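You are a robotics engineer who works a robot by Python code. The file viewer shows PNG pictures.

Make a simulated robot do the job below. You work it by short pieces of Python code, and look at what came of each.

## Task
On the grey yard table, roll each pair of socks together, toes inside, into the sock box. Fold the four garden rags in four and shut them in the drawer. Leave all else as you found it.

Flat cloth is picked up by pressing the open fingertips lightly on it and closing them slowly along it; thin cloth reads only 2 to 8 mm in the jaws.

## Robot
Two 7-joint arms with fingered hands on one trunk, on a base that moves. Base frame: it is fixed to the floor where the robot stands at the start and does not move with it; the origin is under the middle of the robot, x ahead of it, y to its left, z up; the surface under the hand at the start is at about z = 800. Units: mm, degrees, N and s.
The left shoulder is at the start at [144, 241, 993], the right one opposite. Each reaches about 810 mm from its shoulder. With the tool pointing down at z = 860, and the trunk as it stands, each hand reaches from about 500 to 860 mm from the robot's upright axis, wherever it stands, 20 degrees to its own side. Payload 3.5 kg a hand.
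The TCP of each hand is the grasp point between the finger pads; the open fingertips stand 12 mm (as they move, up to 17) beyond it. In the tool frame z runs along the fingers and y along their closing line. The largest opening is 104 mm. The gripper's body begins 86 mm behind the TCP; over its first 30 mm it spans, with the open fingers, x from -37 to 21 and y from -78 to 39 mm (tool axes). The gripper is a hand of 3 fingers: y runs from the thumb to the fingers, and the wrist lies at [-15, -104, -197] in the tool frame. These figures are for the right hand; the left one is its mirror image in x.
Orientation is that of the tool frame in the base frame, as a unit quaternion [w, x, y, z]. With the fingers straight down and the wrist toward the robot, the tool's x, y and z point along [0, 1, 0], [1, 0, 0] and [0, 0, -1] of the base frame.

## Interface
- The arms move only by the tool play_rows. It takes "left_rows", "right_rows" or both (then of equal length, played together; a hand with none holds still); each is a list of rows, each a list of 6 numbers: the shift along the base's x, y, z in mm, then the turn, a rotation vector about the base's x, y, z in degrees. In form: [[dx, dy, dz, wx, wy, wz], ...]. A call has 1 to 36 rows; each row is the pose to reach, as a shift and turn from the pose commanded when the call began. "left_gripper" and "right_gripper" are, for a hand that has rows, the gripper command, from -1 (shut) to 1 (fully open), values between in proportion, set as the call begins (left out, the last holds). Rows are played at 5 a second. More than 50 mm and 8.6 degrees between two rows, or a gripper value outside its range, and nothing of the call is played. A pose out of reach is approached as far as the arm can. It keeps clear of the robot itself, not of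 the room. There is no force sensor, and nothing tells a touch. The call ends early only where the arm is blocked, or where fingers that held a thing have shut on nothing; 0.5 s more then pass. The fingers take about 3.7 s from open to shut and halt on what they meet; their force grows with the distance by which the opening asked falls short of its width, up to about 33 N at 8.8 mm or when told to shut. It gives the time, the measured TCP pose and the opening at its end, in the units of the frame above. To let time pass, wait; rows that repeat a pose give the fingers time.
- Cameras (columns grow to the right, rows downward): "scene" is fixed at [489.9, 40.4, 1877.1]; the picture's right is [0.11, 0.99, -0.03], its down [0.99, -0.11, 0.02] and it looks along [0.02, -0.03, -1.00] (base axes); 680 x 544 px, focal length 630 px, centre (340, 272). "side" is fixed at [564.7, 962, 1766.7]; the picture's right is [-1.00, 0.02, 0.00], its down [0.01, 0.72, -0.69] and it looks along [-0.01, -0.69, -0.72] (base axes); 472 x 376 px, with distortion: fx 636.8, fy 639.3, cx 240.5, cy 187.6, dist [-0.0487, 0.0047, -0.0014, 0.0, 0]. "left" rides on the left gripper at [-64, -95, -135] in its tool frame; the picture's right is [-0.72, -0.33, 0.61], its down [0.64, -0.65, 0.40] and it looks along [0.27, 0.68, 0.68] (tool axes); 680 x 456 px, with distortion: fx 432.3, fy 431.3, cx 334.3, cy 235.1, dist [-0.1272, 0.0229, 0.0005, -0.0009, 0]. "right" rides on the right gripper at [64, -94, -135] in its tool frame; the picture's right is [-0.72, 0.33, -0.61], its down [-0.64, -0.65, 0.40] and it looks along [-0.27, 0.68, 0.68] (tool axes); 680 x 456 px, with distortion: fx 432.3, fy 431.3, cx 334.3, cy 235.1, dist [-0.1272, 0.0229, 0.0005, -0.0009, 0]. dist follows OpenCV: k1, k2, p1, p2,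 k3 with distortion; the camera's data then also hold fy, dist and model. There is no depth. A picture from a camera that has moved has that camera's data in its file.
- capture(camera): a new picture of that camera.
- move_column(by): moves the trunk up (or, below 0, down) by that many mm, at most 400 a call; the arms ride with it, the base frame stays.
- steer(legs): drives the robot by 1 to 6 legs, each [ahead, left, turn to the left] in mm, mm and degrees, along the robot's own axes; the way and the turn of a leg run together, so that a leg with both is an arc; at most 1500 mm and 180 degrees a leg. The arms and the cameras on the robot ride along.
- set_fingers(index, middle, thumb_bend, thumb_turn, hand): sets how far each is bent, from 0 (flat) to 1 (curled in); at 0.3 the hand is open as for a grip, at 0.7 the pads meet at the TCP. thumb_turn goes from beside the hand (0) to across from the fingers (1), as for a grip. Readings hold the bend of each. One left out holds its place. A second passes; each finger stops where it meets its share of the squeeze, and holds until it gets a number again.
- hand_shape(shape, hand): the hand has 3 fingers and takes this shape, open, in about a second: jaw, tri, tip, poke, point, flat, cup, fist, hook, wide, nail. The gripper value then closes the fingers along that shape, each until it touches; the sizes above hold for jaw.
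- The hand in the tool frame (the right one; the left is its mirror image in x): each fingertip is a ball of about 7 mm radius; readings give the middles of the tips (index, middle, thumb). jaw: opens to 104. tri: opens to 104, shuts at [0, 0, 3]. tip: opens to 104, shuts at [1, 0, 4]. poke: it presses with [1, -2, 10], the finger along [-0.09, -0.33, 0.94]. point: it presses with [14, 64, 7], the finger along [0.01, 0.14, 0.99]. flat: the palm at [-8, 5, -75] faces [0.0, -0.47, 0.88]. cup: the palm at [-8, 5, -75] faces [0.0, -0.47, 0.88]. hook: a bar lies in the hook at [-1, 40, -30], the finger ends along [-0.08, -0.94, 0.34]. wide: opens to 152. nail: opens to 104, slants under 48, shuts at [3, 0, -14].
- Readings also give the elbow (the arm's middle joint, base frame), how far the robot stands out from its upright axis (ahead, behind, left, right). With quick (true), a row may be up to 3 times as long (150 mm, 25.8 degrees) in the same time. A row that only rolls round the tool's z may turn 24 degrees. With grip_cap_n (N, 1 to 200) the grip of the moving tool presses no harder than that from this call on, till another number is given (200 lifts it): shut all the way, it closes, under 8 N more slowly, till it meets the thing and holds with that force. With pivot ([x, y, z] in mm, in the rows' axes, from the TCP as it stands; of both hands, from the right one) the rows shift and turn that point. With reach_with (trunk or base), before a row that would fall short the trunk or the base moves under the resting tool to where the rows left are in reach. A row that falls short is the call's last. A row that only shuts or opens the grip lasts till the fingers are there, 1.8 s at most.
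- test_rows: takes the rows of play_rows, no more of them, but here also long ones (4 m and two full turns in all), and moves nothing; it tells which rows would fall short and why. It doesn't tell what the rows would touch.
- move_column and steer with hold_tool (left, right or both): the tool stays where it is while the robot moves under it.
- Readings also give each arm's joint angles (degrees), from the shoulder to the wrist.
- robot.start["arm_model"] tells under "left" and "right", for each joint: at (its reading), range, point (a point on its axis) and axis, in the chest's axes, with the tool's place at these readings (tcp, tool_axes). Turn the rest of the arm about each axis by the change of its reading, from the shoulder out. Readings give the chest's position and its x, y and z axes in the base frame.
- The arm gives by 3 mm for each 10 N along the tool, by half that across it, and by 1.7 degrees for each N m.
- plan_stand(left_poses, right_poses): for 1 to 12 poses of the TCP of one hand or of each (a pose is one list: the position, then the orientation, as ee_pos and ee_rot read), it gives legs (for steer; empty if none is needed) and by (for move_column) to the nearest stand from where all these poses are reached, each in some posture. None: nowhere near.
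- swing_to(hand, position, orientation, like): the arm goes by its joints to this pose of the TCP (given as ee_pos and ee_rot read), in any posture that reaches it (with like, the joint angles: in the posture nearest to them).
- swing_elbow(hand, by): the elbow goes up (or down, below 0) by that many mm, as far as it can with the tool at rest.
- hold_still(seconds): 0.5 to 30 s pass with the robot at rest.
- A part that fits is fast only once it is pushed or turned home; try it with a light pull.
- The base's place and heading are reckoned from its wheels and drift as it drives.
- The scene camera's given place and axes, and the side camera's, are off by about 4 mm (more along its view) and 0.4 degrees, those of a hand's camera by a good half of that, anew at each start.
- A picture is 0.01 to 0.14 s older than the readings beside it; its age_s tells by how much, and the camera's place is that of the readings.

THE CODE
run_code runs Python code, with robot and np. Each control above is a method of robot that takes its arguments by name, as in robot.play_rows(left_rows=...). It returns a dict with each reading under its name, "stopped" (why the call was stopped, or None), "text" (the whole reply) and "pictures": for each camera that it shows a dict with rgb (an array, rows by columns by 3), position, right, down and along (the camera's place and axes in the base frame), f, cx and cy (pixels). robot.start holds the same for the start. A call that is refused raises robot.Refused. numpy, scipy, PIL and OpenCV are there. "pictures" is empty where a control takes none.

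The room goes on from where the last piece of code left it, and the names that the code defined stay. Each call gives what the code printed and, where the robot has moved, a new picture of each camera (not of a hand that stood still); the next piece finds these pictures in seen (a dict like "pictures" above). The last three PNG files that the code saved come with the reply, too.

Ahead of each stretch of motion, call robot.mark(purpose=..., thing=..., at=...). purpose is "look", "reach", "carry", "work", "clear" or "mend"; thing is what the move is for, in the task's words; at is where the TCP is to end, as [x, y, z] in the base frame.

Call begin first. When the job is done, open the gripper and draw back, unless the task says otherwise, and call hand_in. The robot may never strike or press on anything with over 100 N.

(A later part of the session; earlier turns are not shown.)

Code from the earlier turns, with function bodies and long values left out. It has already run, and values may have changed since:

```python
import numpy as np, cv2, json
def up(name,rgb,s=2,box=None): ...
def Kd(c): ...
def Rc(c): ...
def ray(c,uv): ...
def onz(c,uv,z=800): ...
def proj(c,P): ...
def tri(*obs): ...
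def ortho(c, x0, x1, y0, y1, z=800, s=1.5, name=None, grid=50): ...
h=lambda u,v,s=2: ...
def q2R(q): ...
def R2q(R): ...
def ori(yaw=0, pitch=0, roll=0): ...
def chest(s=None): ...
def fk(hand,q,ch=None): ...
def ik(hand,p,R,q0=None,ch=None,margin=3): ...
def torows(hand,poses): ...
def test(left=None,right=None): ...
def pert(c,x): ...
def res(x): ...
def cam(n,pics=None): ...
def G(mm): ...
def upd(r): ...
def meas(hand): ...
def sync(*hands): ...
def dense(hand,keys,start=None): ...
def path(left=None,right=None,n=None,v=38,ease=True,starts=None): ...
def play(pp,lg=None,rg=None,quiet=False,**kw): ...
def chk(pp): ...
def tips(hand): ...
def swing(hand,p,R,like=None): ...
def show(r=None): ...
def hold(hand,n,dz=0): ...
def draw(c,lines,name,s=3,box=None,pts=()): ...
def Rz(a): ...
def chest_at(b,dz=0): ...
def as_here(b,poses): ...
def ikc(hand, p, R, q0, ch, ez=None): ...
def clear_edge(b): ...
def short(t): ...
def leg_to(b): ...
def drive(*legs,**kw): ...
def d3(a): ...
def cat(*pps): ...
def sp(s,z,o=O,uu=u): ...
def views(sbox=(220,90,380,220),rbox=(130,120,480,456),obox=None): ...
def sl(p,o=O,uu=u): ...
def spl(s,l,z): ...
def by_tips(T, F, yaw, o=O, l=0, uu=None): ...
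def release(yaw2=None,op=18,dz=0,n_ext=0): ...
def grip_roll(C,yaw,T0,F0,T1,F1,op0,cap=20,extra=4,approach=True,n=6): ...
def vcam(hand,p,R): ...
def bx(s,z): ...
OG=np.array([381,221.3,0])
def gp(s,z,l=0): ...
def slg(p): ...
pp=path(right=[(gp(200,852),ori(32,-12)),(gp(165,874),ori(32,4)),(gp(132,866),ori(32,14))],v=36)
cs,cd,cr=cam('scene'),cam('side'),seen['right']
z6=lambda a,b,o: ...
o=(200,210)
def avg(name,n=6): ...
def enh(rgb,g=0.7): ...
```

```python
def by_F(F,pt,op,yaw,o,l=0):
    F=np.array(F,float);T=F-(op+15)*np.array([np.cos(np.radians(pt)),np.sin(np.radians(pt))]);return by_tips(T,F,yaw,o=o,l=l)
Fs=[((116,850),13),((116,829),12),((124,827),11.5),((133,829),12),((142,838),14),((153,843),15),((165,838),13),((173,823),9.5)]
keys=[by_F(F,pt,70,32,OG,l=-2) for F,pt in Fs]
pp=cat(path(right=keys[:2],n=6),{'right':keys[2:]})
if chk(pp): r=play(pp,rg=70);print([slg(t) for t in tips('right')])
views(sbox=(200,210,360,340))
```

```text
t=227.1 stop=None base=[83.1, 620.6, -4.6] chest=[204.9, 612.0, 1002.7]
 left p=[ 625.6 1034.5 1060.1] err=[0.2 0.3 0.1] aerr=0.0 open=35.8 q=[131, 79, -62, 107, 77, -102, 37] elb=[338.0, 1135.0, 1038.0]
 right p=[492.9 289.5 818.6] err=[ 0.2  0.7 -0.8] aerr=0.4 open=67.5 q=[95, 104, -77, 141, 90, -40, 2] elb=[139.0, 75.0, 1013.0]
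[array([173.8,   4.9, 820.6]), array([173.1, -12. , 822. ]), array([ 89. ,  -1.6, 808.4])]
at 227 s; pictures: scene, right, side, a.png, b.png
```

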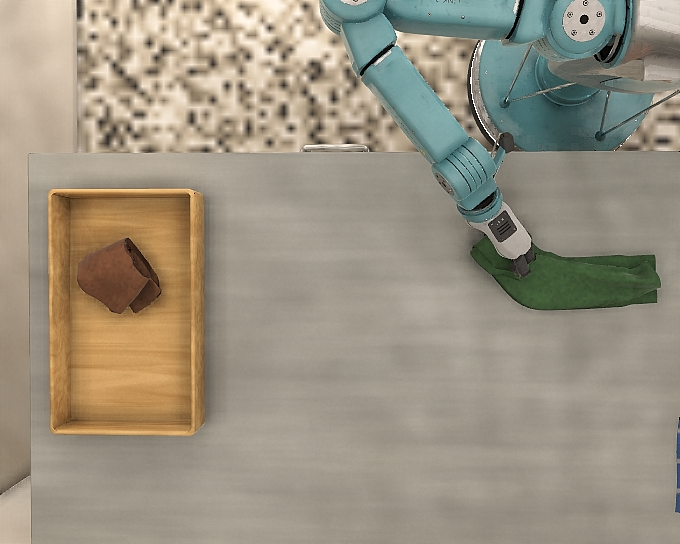

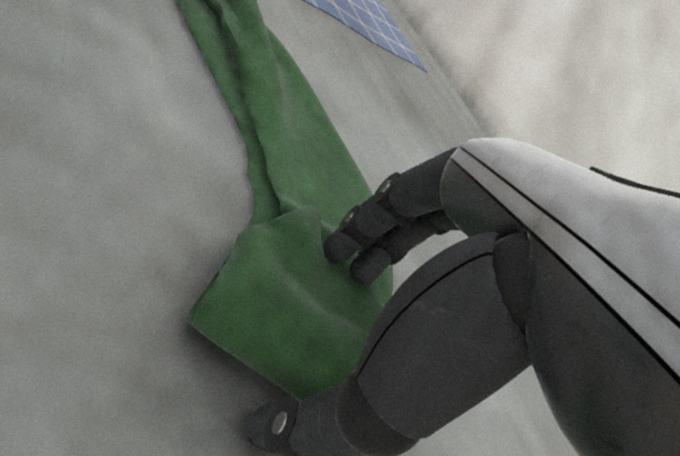

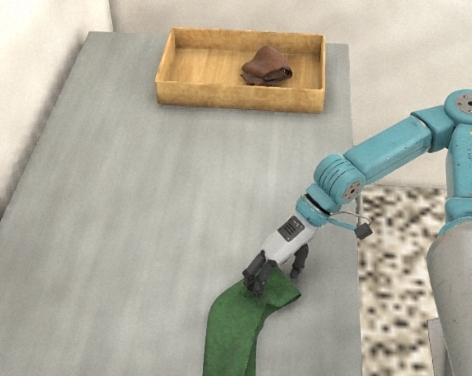

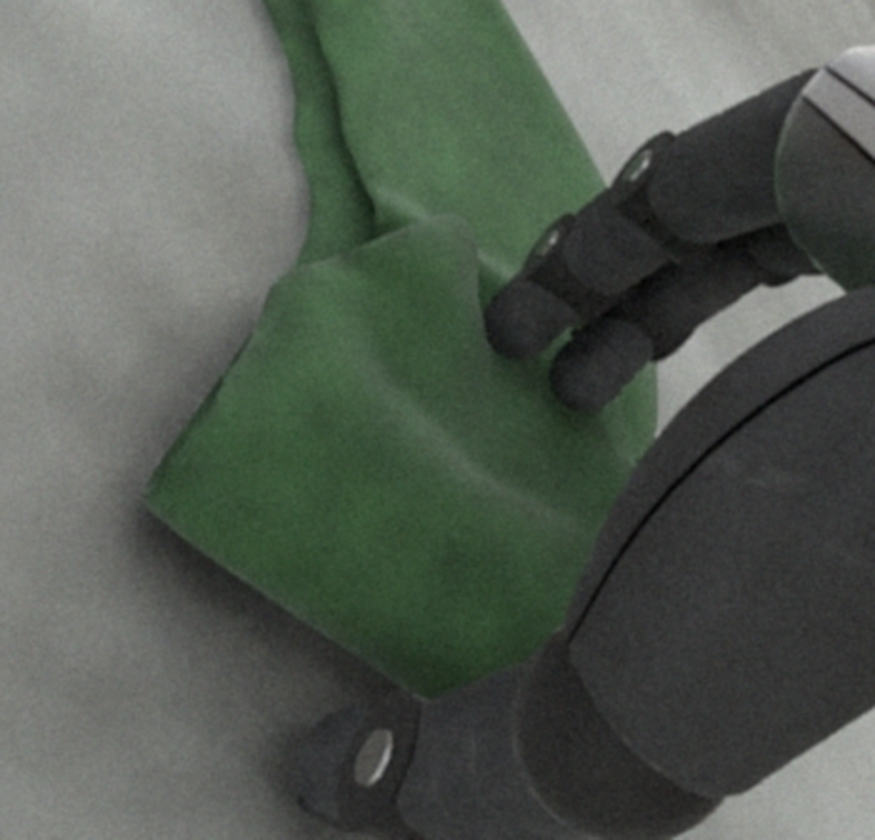

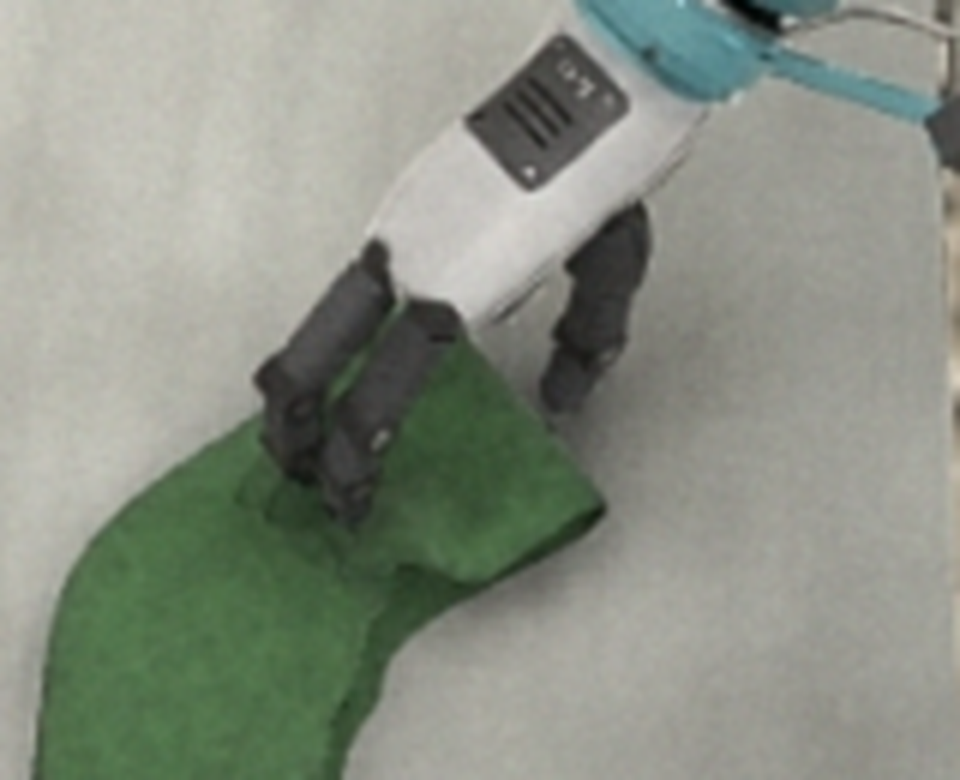

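```python
T0,F0,T1,F1=map(np.array,((84,808.6),(166,818),(127,808.4),(146,817.6)))
pre=[by_tips((85,809),(168,822),32,o=OG,l=-2),by_tips(T0,F0,32,o=OG,l=-2)]
N=11
cl=[by_tips(T0+(T1-T0)*k/N,F0+(F1-F0)*k/N,32,o=OG,l=-2) for k in range(1,N+1)];cl+=[cl[-1]]*4
if chk({'right':pre+cl}):
    play({'right':pre},quiet=True)
    r=play({'right':cl},rg=0,grip_cap_n=20);print([slg(t) for t in tips('right')])
views(sbox=(200,210,360,340))
```

```text
t=231.6 stop=None base=[83.1, 620.6, -4.6] chest=[204.1, 612.3, 1002.8]
 left p=[ 624.7 1034.8 1060.5] err=[-0.7  0.6  0.5] aerr=0.0 open=35.8 q=[131, 79, -62, 107, 77, -102, 37] elb=[338.0, 1135.0, 1038.0]
 right p=[495.7 291.5 819.9] err=[-0.8  0.4  3.7] aerr=0.3 open=0.0 q=[95, 112, -90, 142, 101, -15, -21] elb=[97.0, 88.0, 1019.0]
[array([137.4,   5.5, 817.1]), array([137.3,  -8.6, 815.4]), array([1.197e+02, 3.000e-01, 8.096e+02])]
at 232 s; pictures: scene, right, side, a.png, b.png
```

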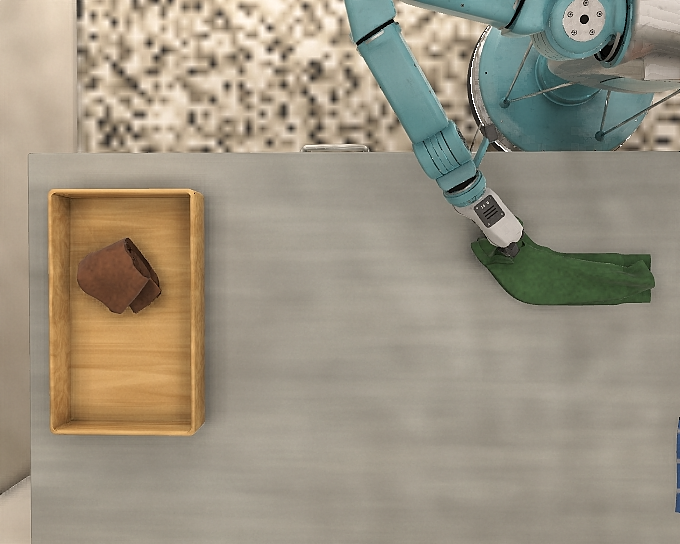

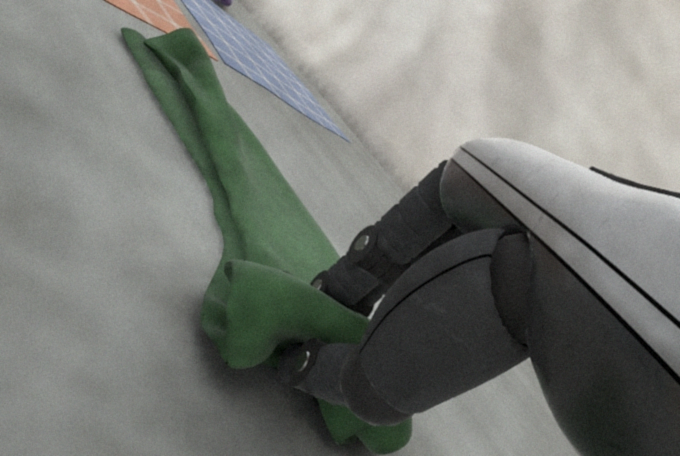

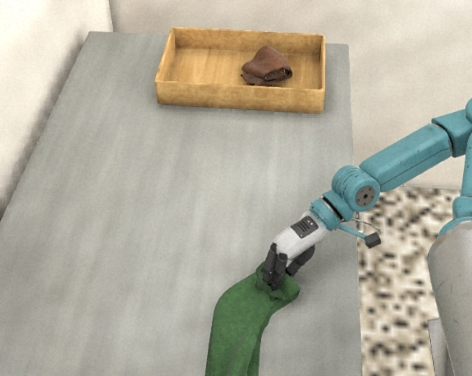

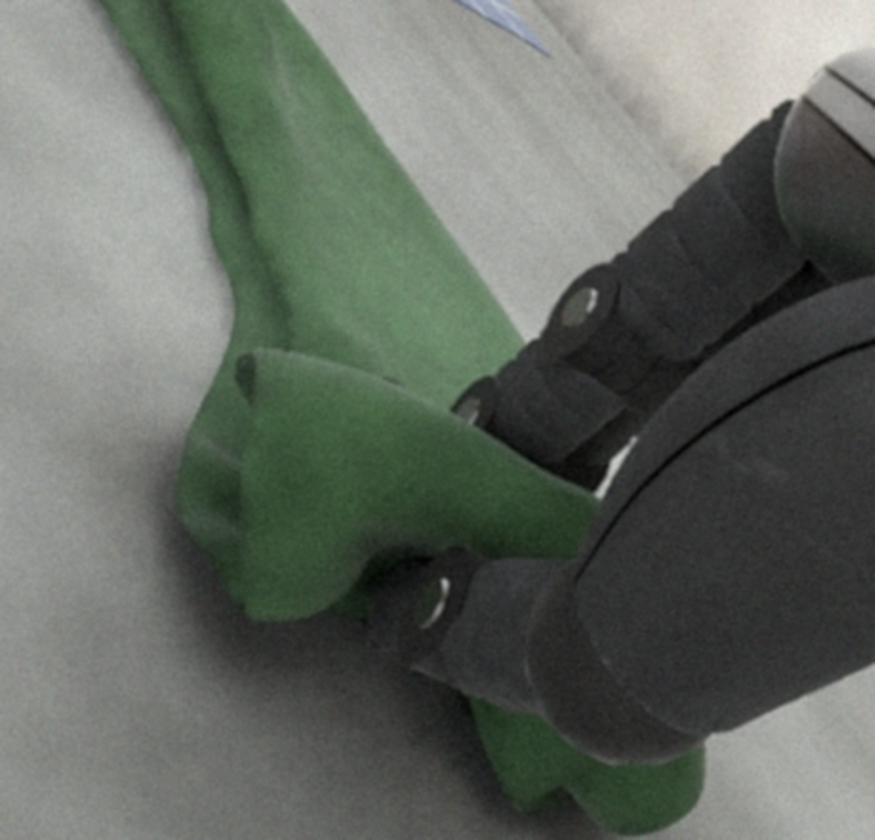

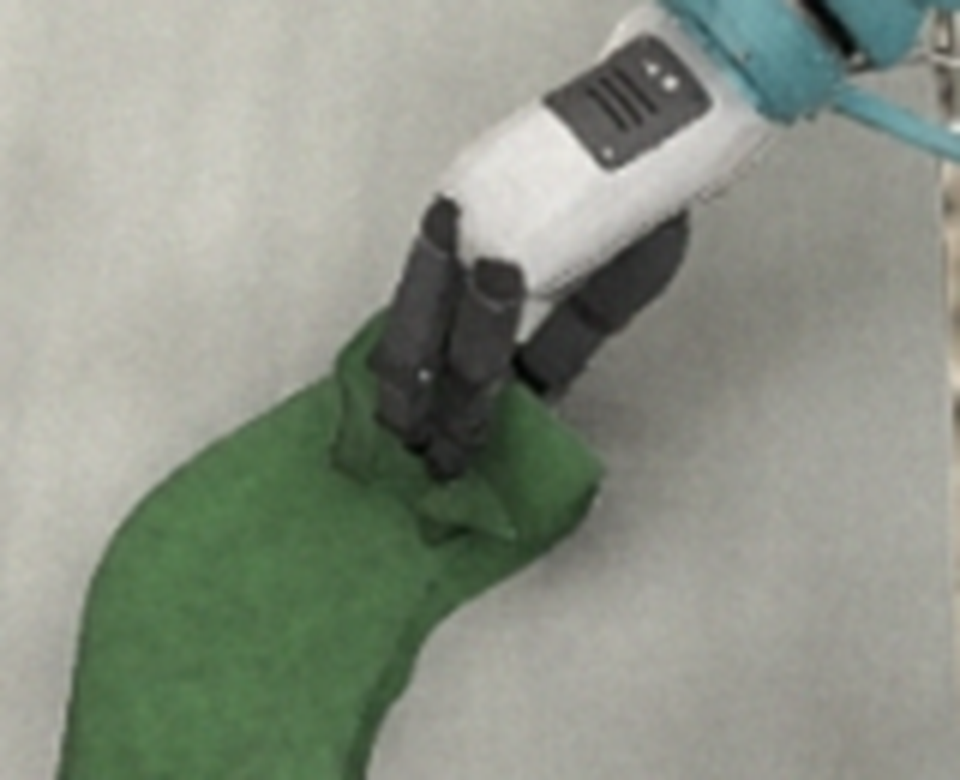

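```python
robot.mark(purpose='work',thing='roll the green socks',at=list(gp(168,831)))
pp=path(right=[(gp(137,836,-2),ori(32,10)),(gp(143,850,-2),ori(33,-18)),(gp(153,851,-2),ori(34,-44)),(gp(162,841,-2),ori(36,-56)),(gp(168,831,-1),ori(37,-56))],v=30)
print(len(pp['right']))
if chk(pp): r=play(pp)
views(sbox=(200,210,360,340))
```

```text
17
t=235.5 stop=None base=[83.0, 620.6, -4.6] chest=[204.2, 612.0, 1003.8]
 left p=[ 625.5 1034.4 1060.1] err=[0.1 0.2 0.1] aerr=0.0 open=35.8 q=[131, 79, -62, 107, 77, -102, 37] elb=[337.0, 1135.0, 1039.0]
 right p=[523.2 310.2 830.1] err=[-0.8  0.7 -0.9] aerr=0.2 open=0.0 q=[117, 44, -94, 101, 100, -108, 15] elb=[421.0, 162.0, 1025.0]
at 235 s; pictures: scene, right, side, a.png, b.png
```

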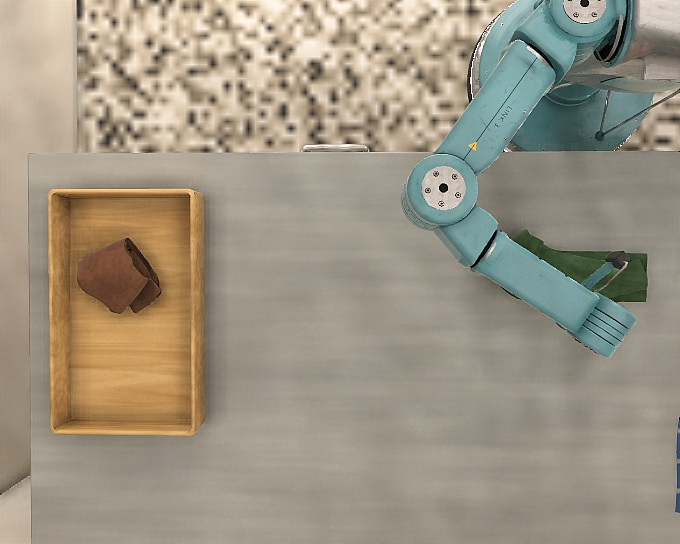

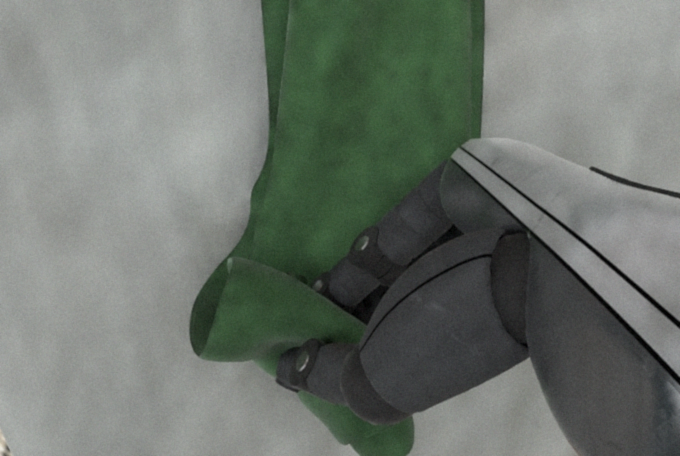

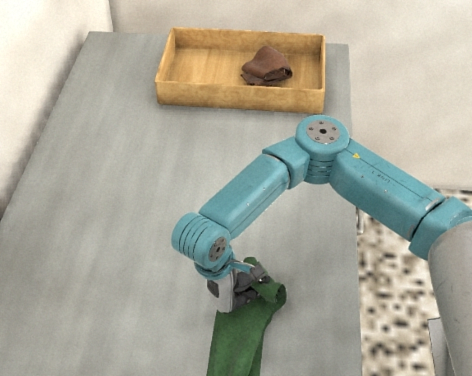

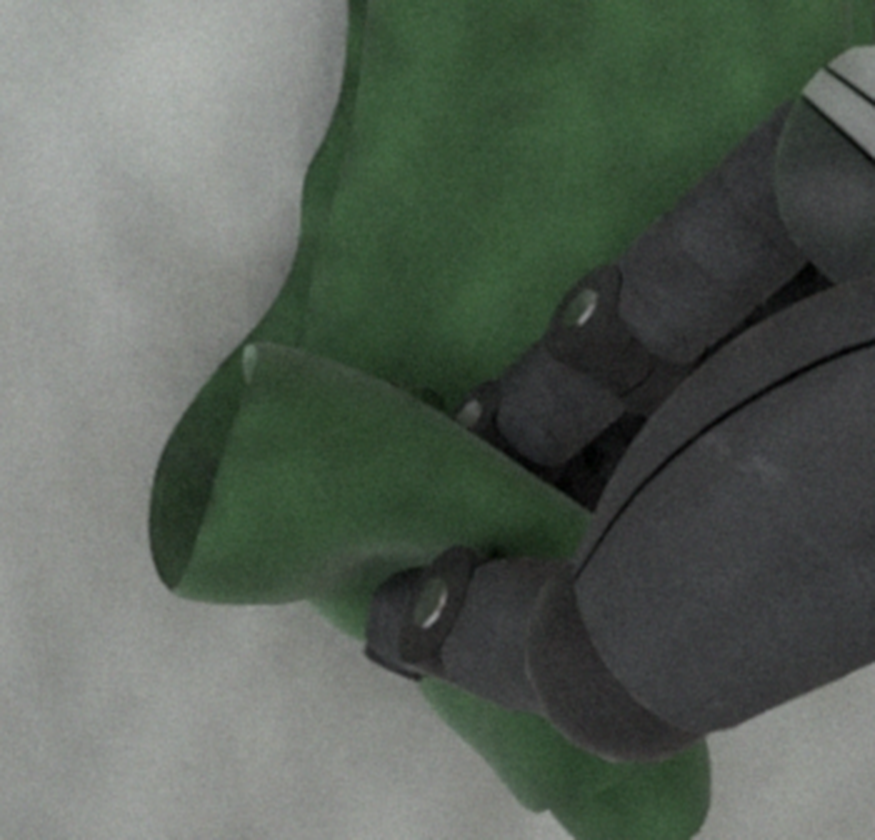

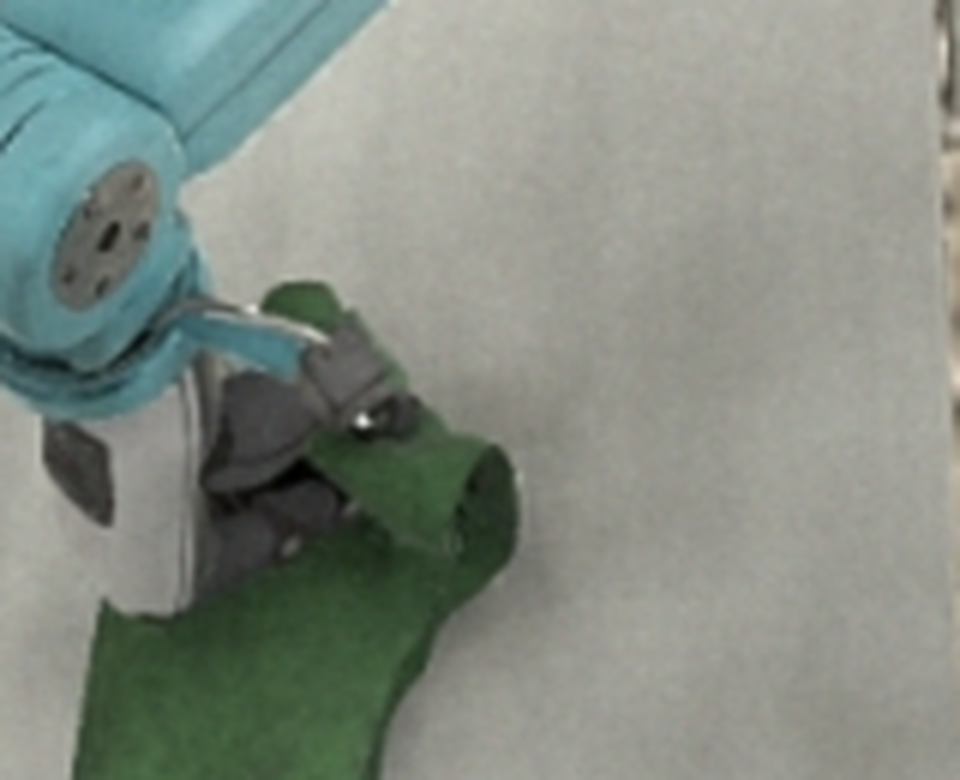

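```python
play(path(right=[(gp(180,829,1),ori(39,-56))],n=2,ease=False),quiet=True)
release(op=16,dz=2)
robot.mark(purpose='reach',thing='rolled end of the green socks',at=list(gp(175,820)))
pp=path(right=[(gp(216,858,5),ori(39,-20)),(gp(195,880,2),ori(39,-2)),(gp(172,872,0),ori(38,14))],v=38)
if chk(pp): r=play(pp,rg=56)
views(sbox=(180,220,340,350),obox=(400,660,200,560))
```

```text
t=240.5 stop=None base=[83.0, 620.6, -4.6] chest=[204.2, 612.1, 1004.1]
 left p=[ 625.5 1034.6 1060.1] err=[0.1 0.4 0.1] aerr=0.0 open=35.8 q=[131, 79, -62, 107, 77, -102, 37] elb=[337.0, 1135.0, 1039.0]
 right p=[526.8 313.1 871.4] err=[-0.1  0.7 -0.6] aerr=0.4 open=55.4 q=[116, 95, -86, 136, 98, -47, -2] elb=[181.0, 69.0, 999.0]
at 240 s; pictures: scene, right, side, a.png, b.png, c.png
```

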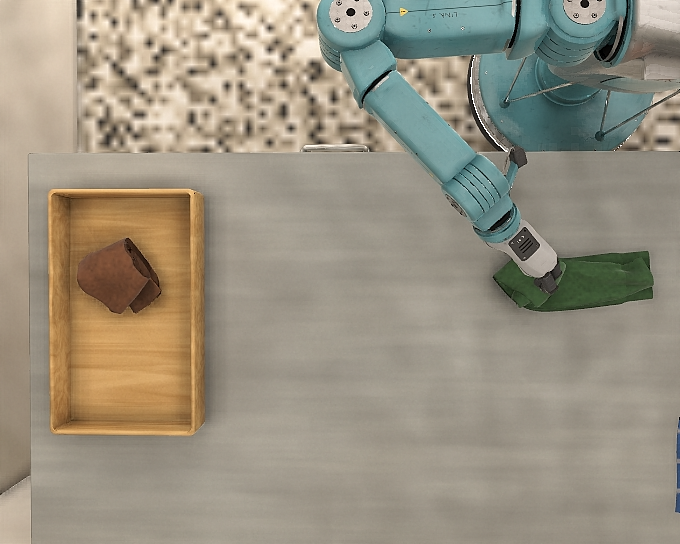

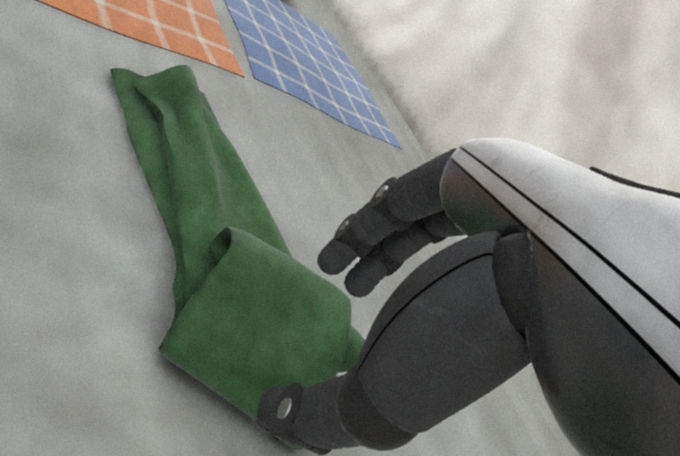

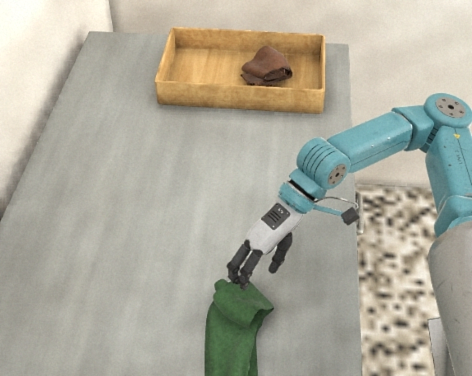

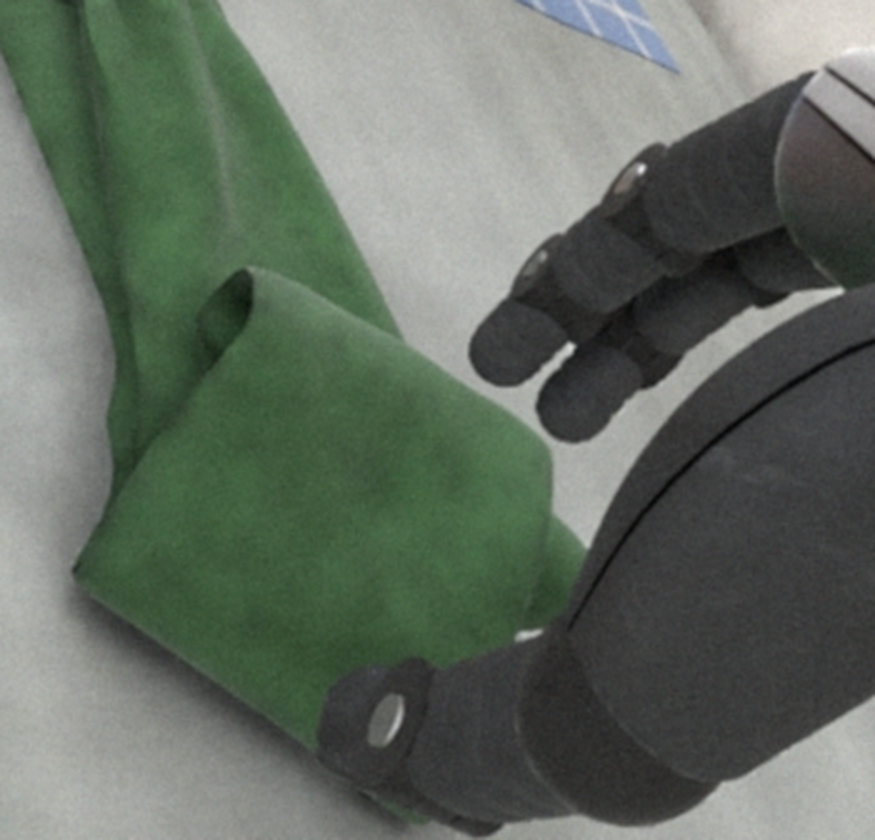

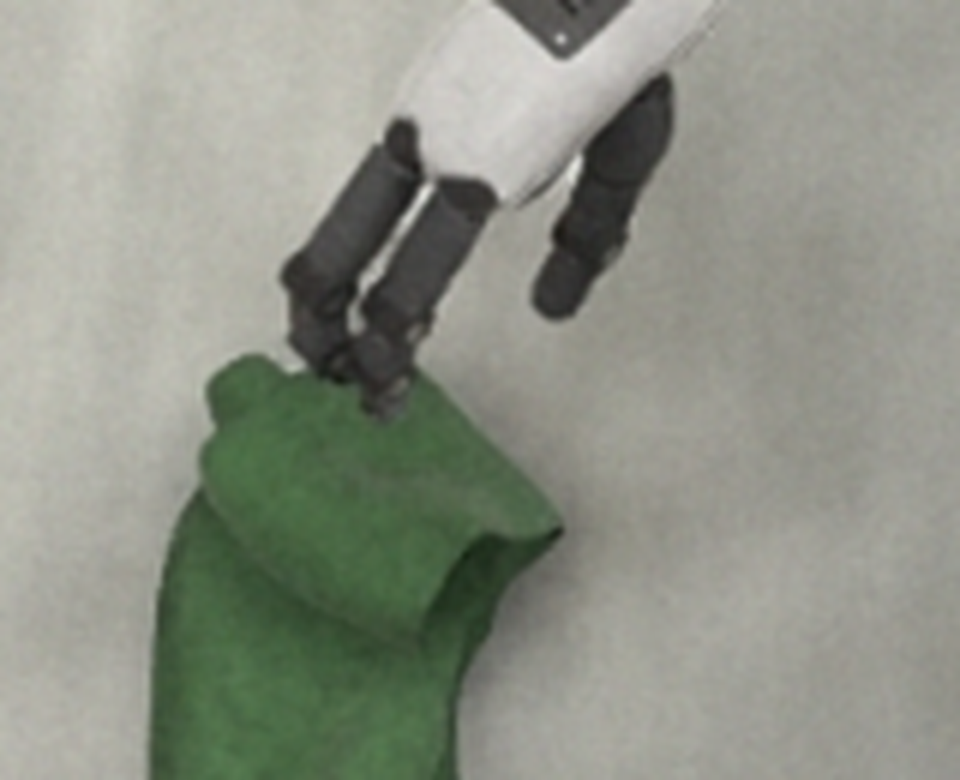

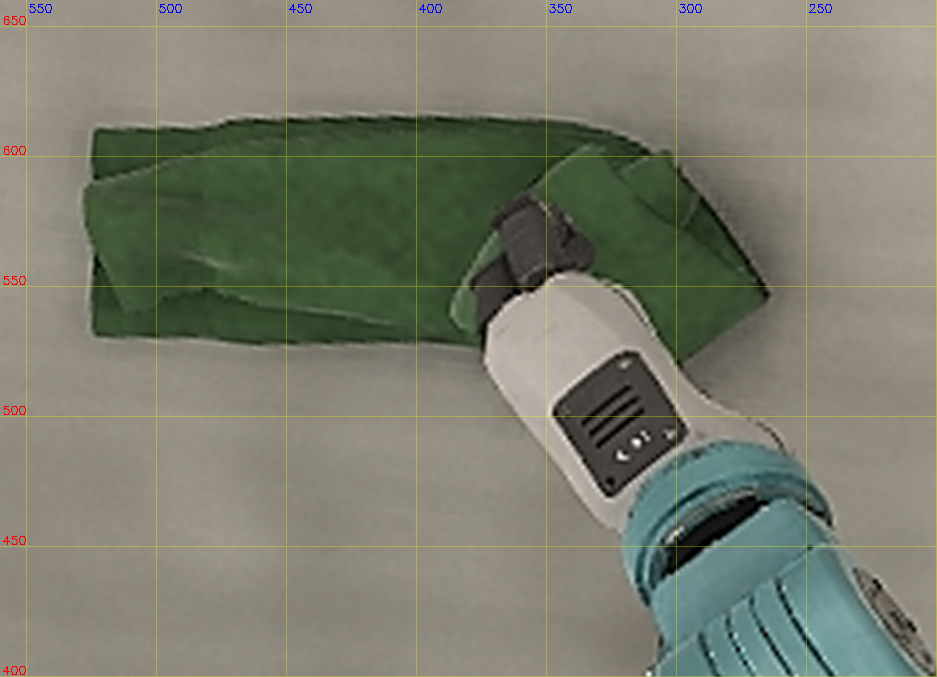

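```python
grip_roll((546,328),48,(-22,822),(47,834),(2,822),(23,830),55,cap=20,extra=5)
views(sbox=(180,220,340,350))
```

```text
[array([ 46.8,   6.3, 831.3]), array([ 47.2, -10.9, 831.9]), array([-2.16e+01, -1.00e-01,  8.21e+02])] 55.2
t=245.0 stop=None base=[83.0, 620.6, -4.6] chest=[203.9, 612.0, 1004.1]
 left p=[ 625.3 1034.5 1060.2] err=[-0.1  0.3  0.2] aerr=0.0 open=35.8 q=[131, 79, -62, 107, 77, -102, 37] elb=[337.0, 1135.0, 1039.0]
 right p=[552.8 336.6 828.6] err=[-0.7  0.2 -0.7] aerr=0.4 open=0.0 q=[106, 90, -91, 129, 109, -31, -26] elb=[207.0, 68.0, 995.0]
[array([ 17.1,   6.4, 825.8]), array([ 16.9, -11.7, 824.9]), array([ 2.000e-01, -0.000e+00,  8.203e+02])]
at 245 s; pictures: scene, right, side, a.png, b.png
```

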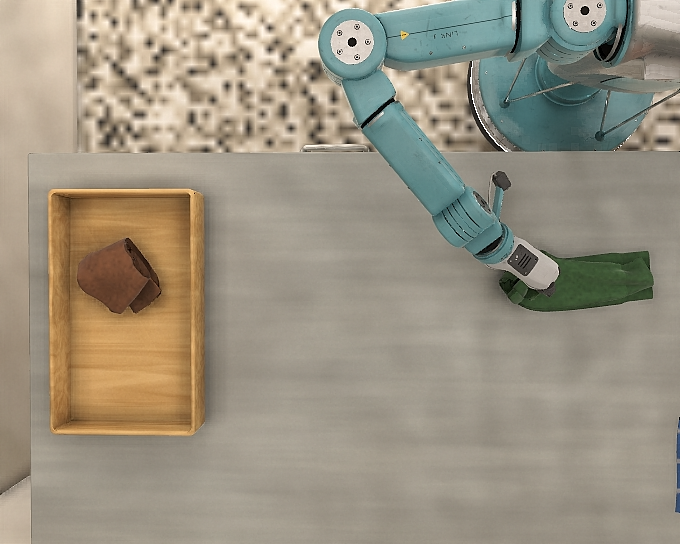

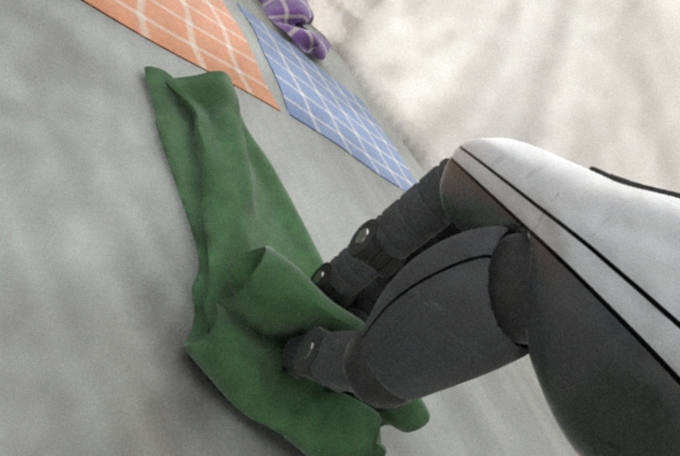

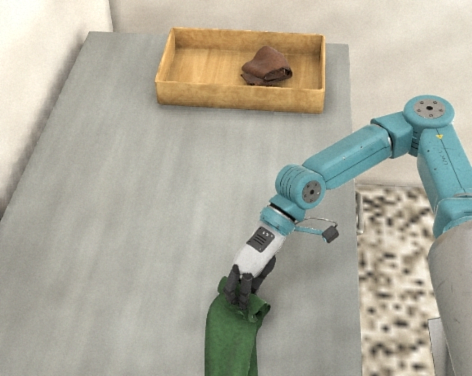

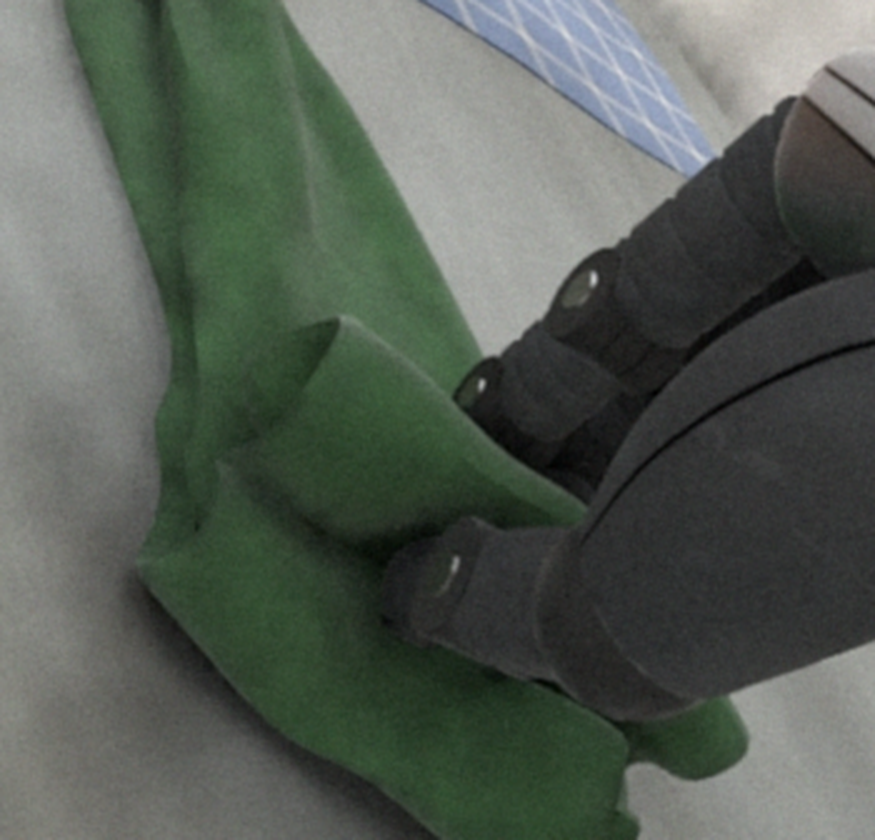

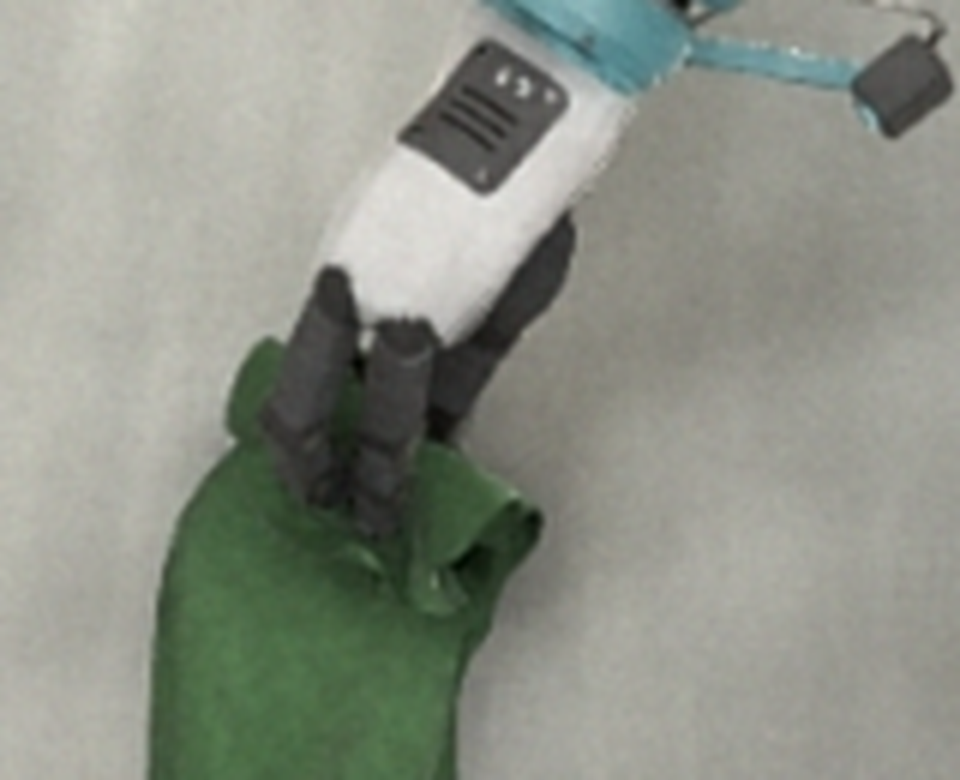

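```python
up('a.png',enh(avg('right')['rgb']),4.5,(170,220,440,456))
up('b.png',enh(avg('side',8)['rgb']),13,(205,268,285,335))
up('c.png',enh(avg('scene',8)['rgb']),10,(485,250,595,325))
```

```text
at 245 s; pictures: a.png, b.png, c.png
```

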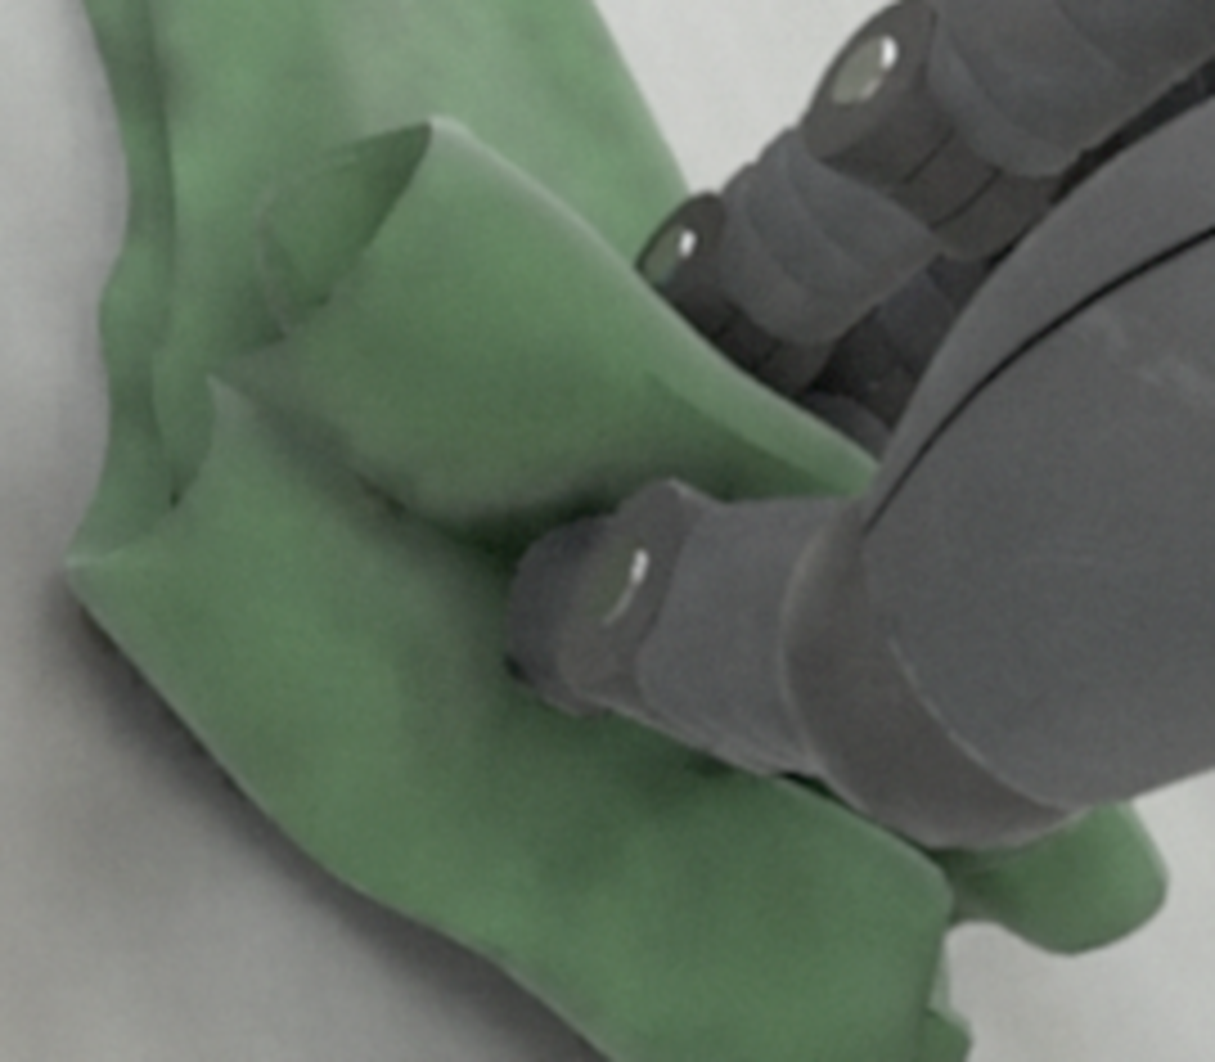

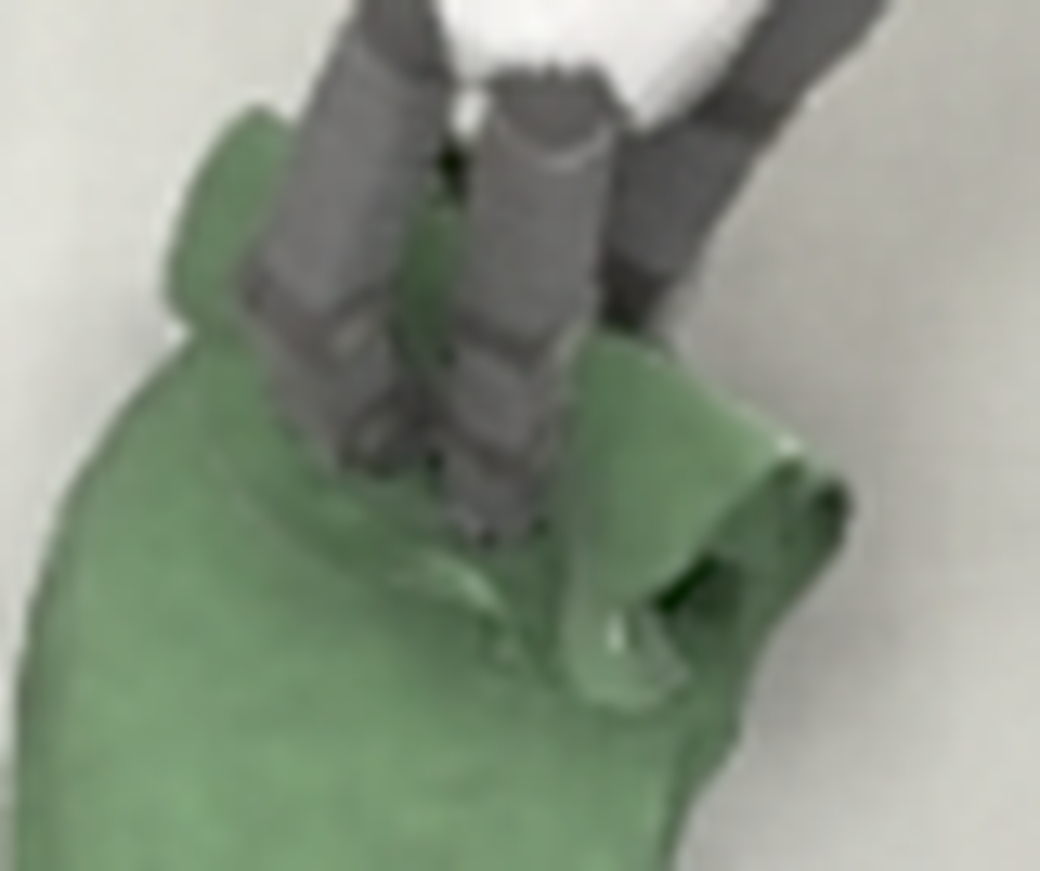

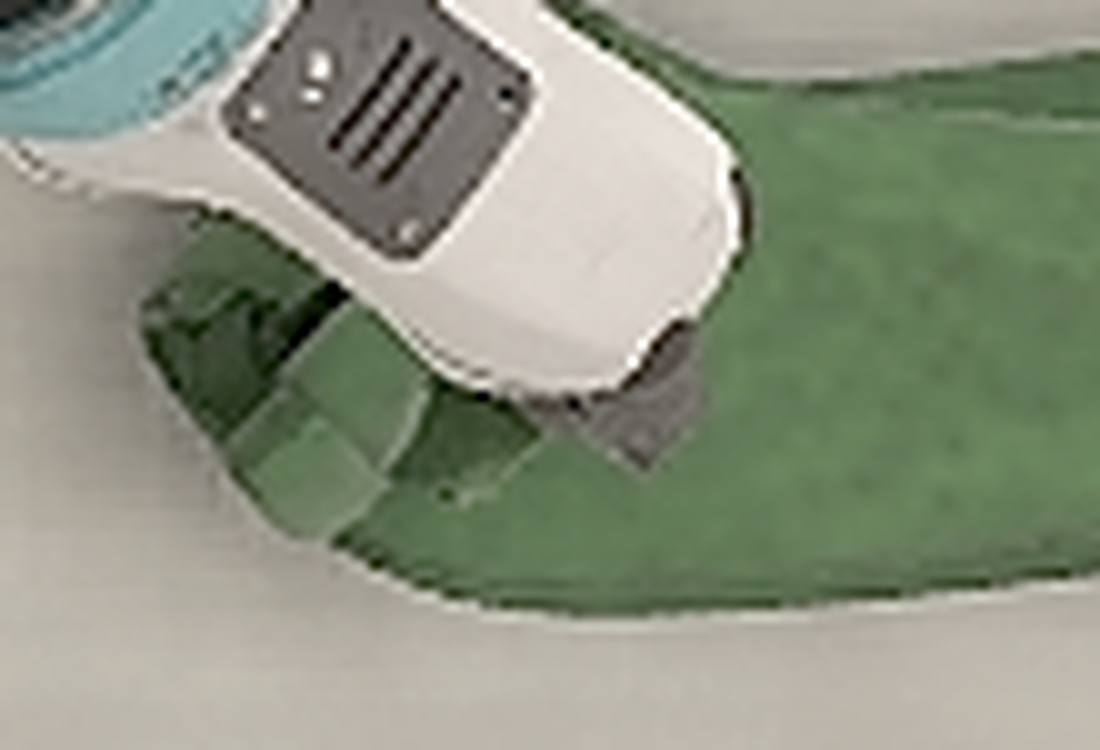

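```python
import inspect
show()
views((180,220,340,350),None,(400,660,200,560)) if False else None
```

```text
t=245.0 stop=None base=[83.0, 620.6, -4.6] chest=[203.9, 612.0, 1004.1]
 left p=[ 625.3 1034.5 1060.2] err=[-0.1  0.3  0.2] aerr=0.0 open=35.8 q=[131, 79, -62, 107, 77, -102, 37] elb=[337.0, 1135.0, 1039.0]
 right p=[552.8 336.6 828.6] err=[-0.7  0.2 -0.7] aerr=0.4 open=0.0 q=[106, 90, -91, 129, 109, -31, -26] elb=[207.0, 68.0, 995.0]
at 245 s; pictures: none, as the robot has not moved
```

```python
views(sbox=(180,220,340,350),rbox=(0,0,680,456),obox=(400,660,200,560))
print(tips('right'))
```

```text
[[552.70979324 345.02396054 825.84341668]
 [565.98529294 332.72626911 824.90645713]
 [546.13041157 328.10099226 820.34570066]]
at 245 s; pictures: a.png, b.png, c.png
```

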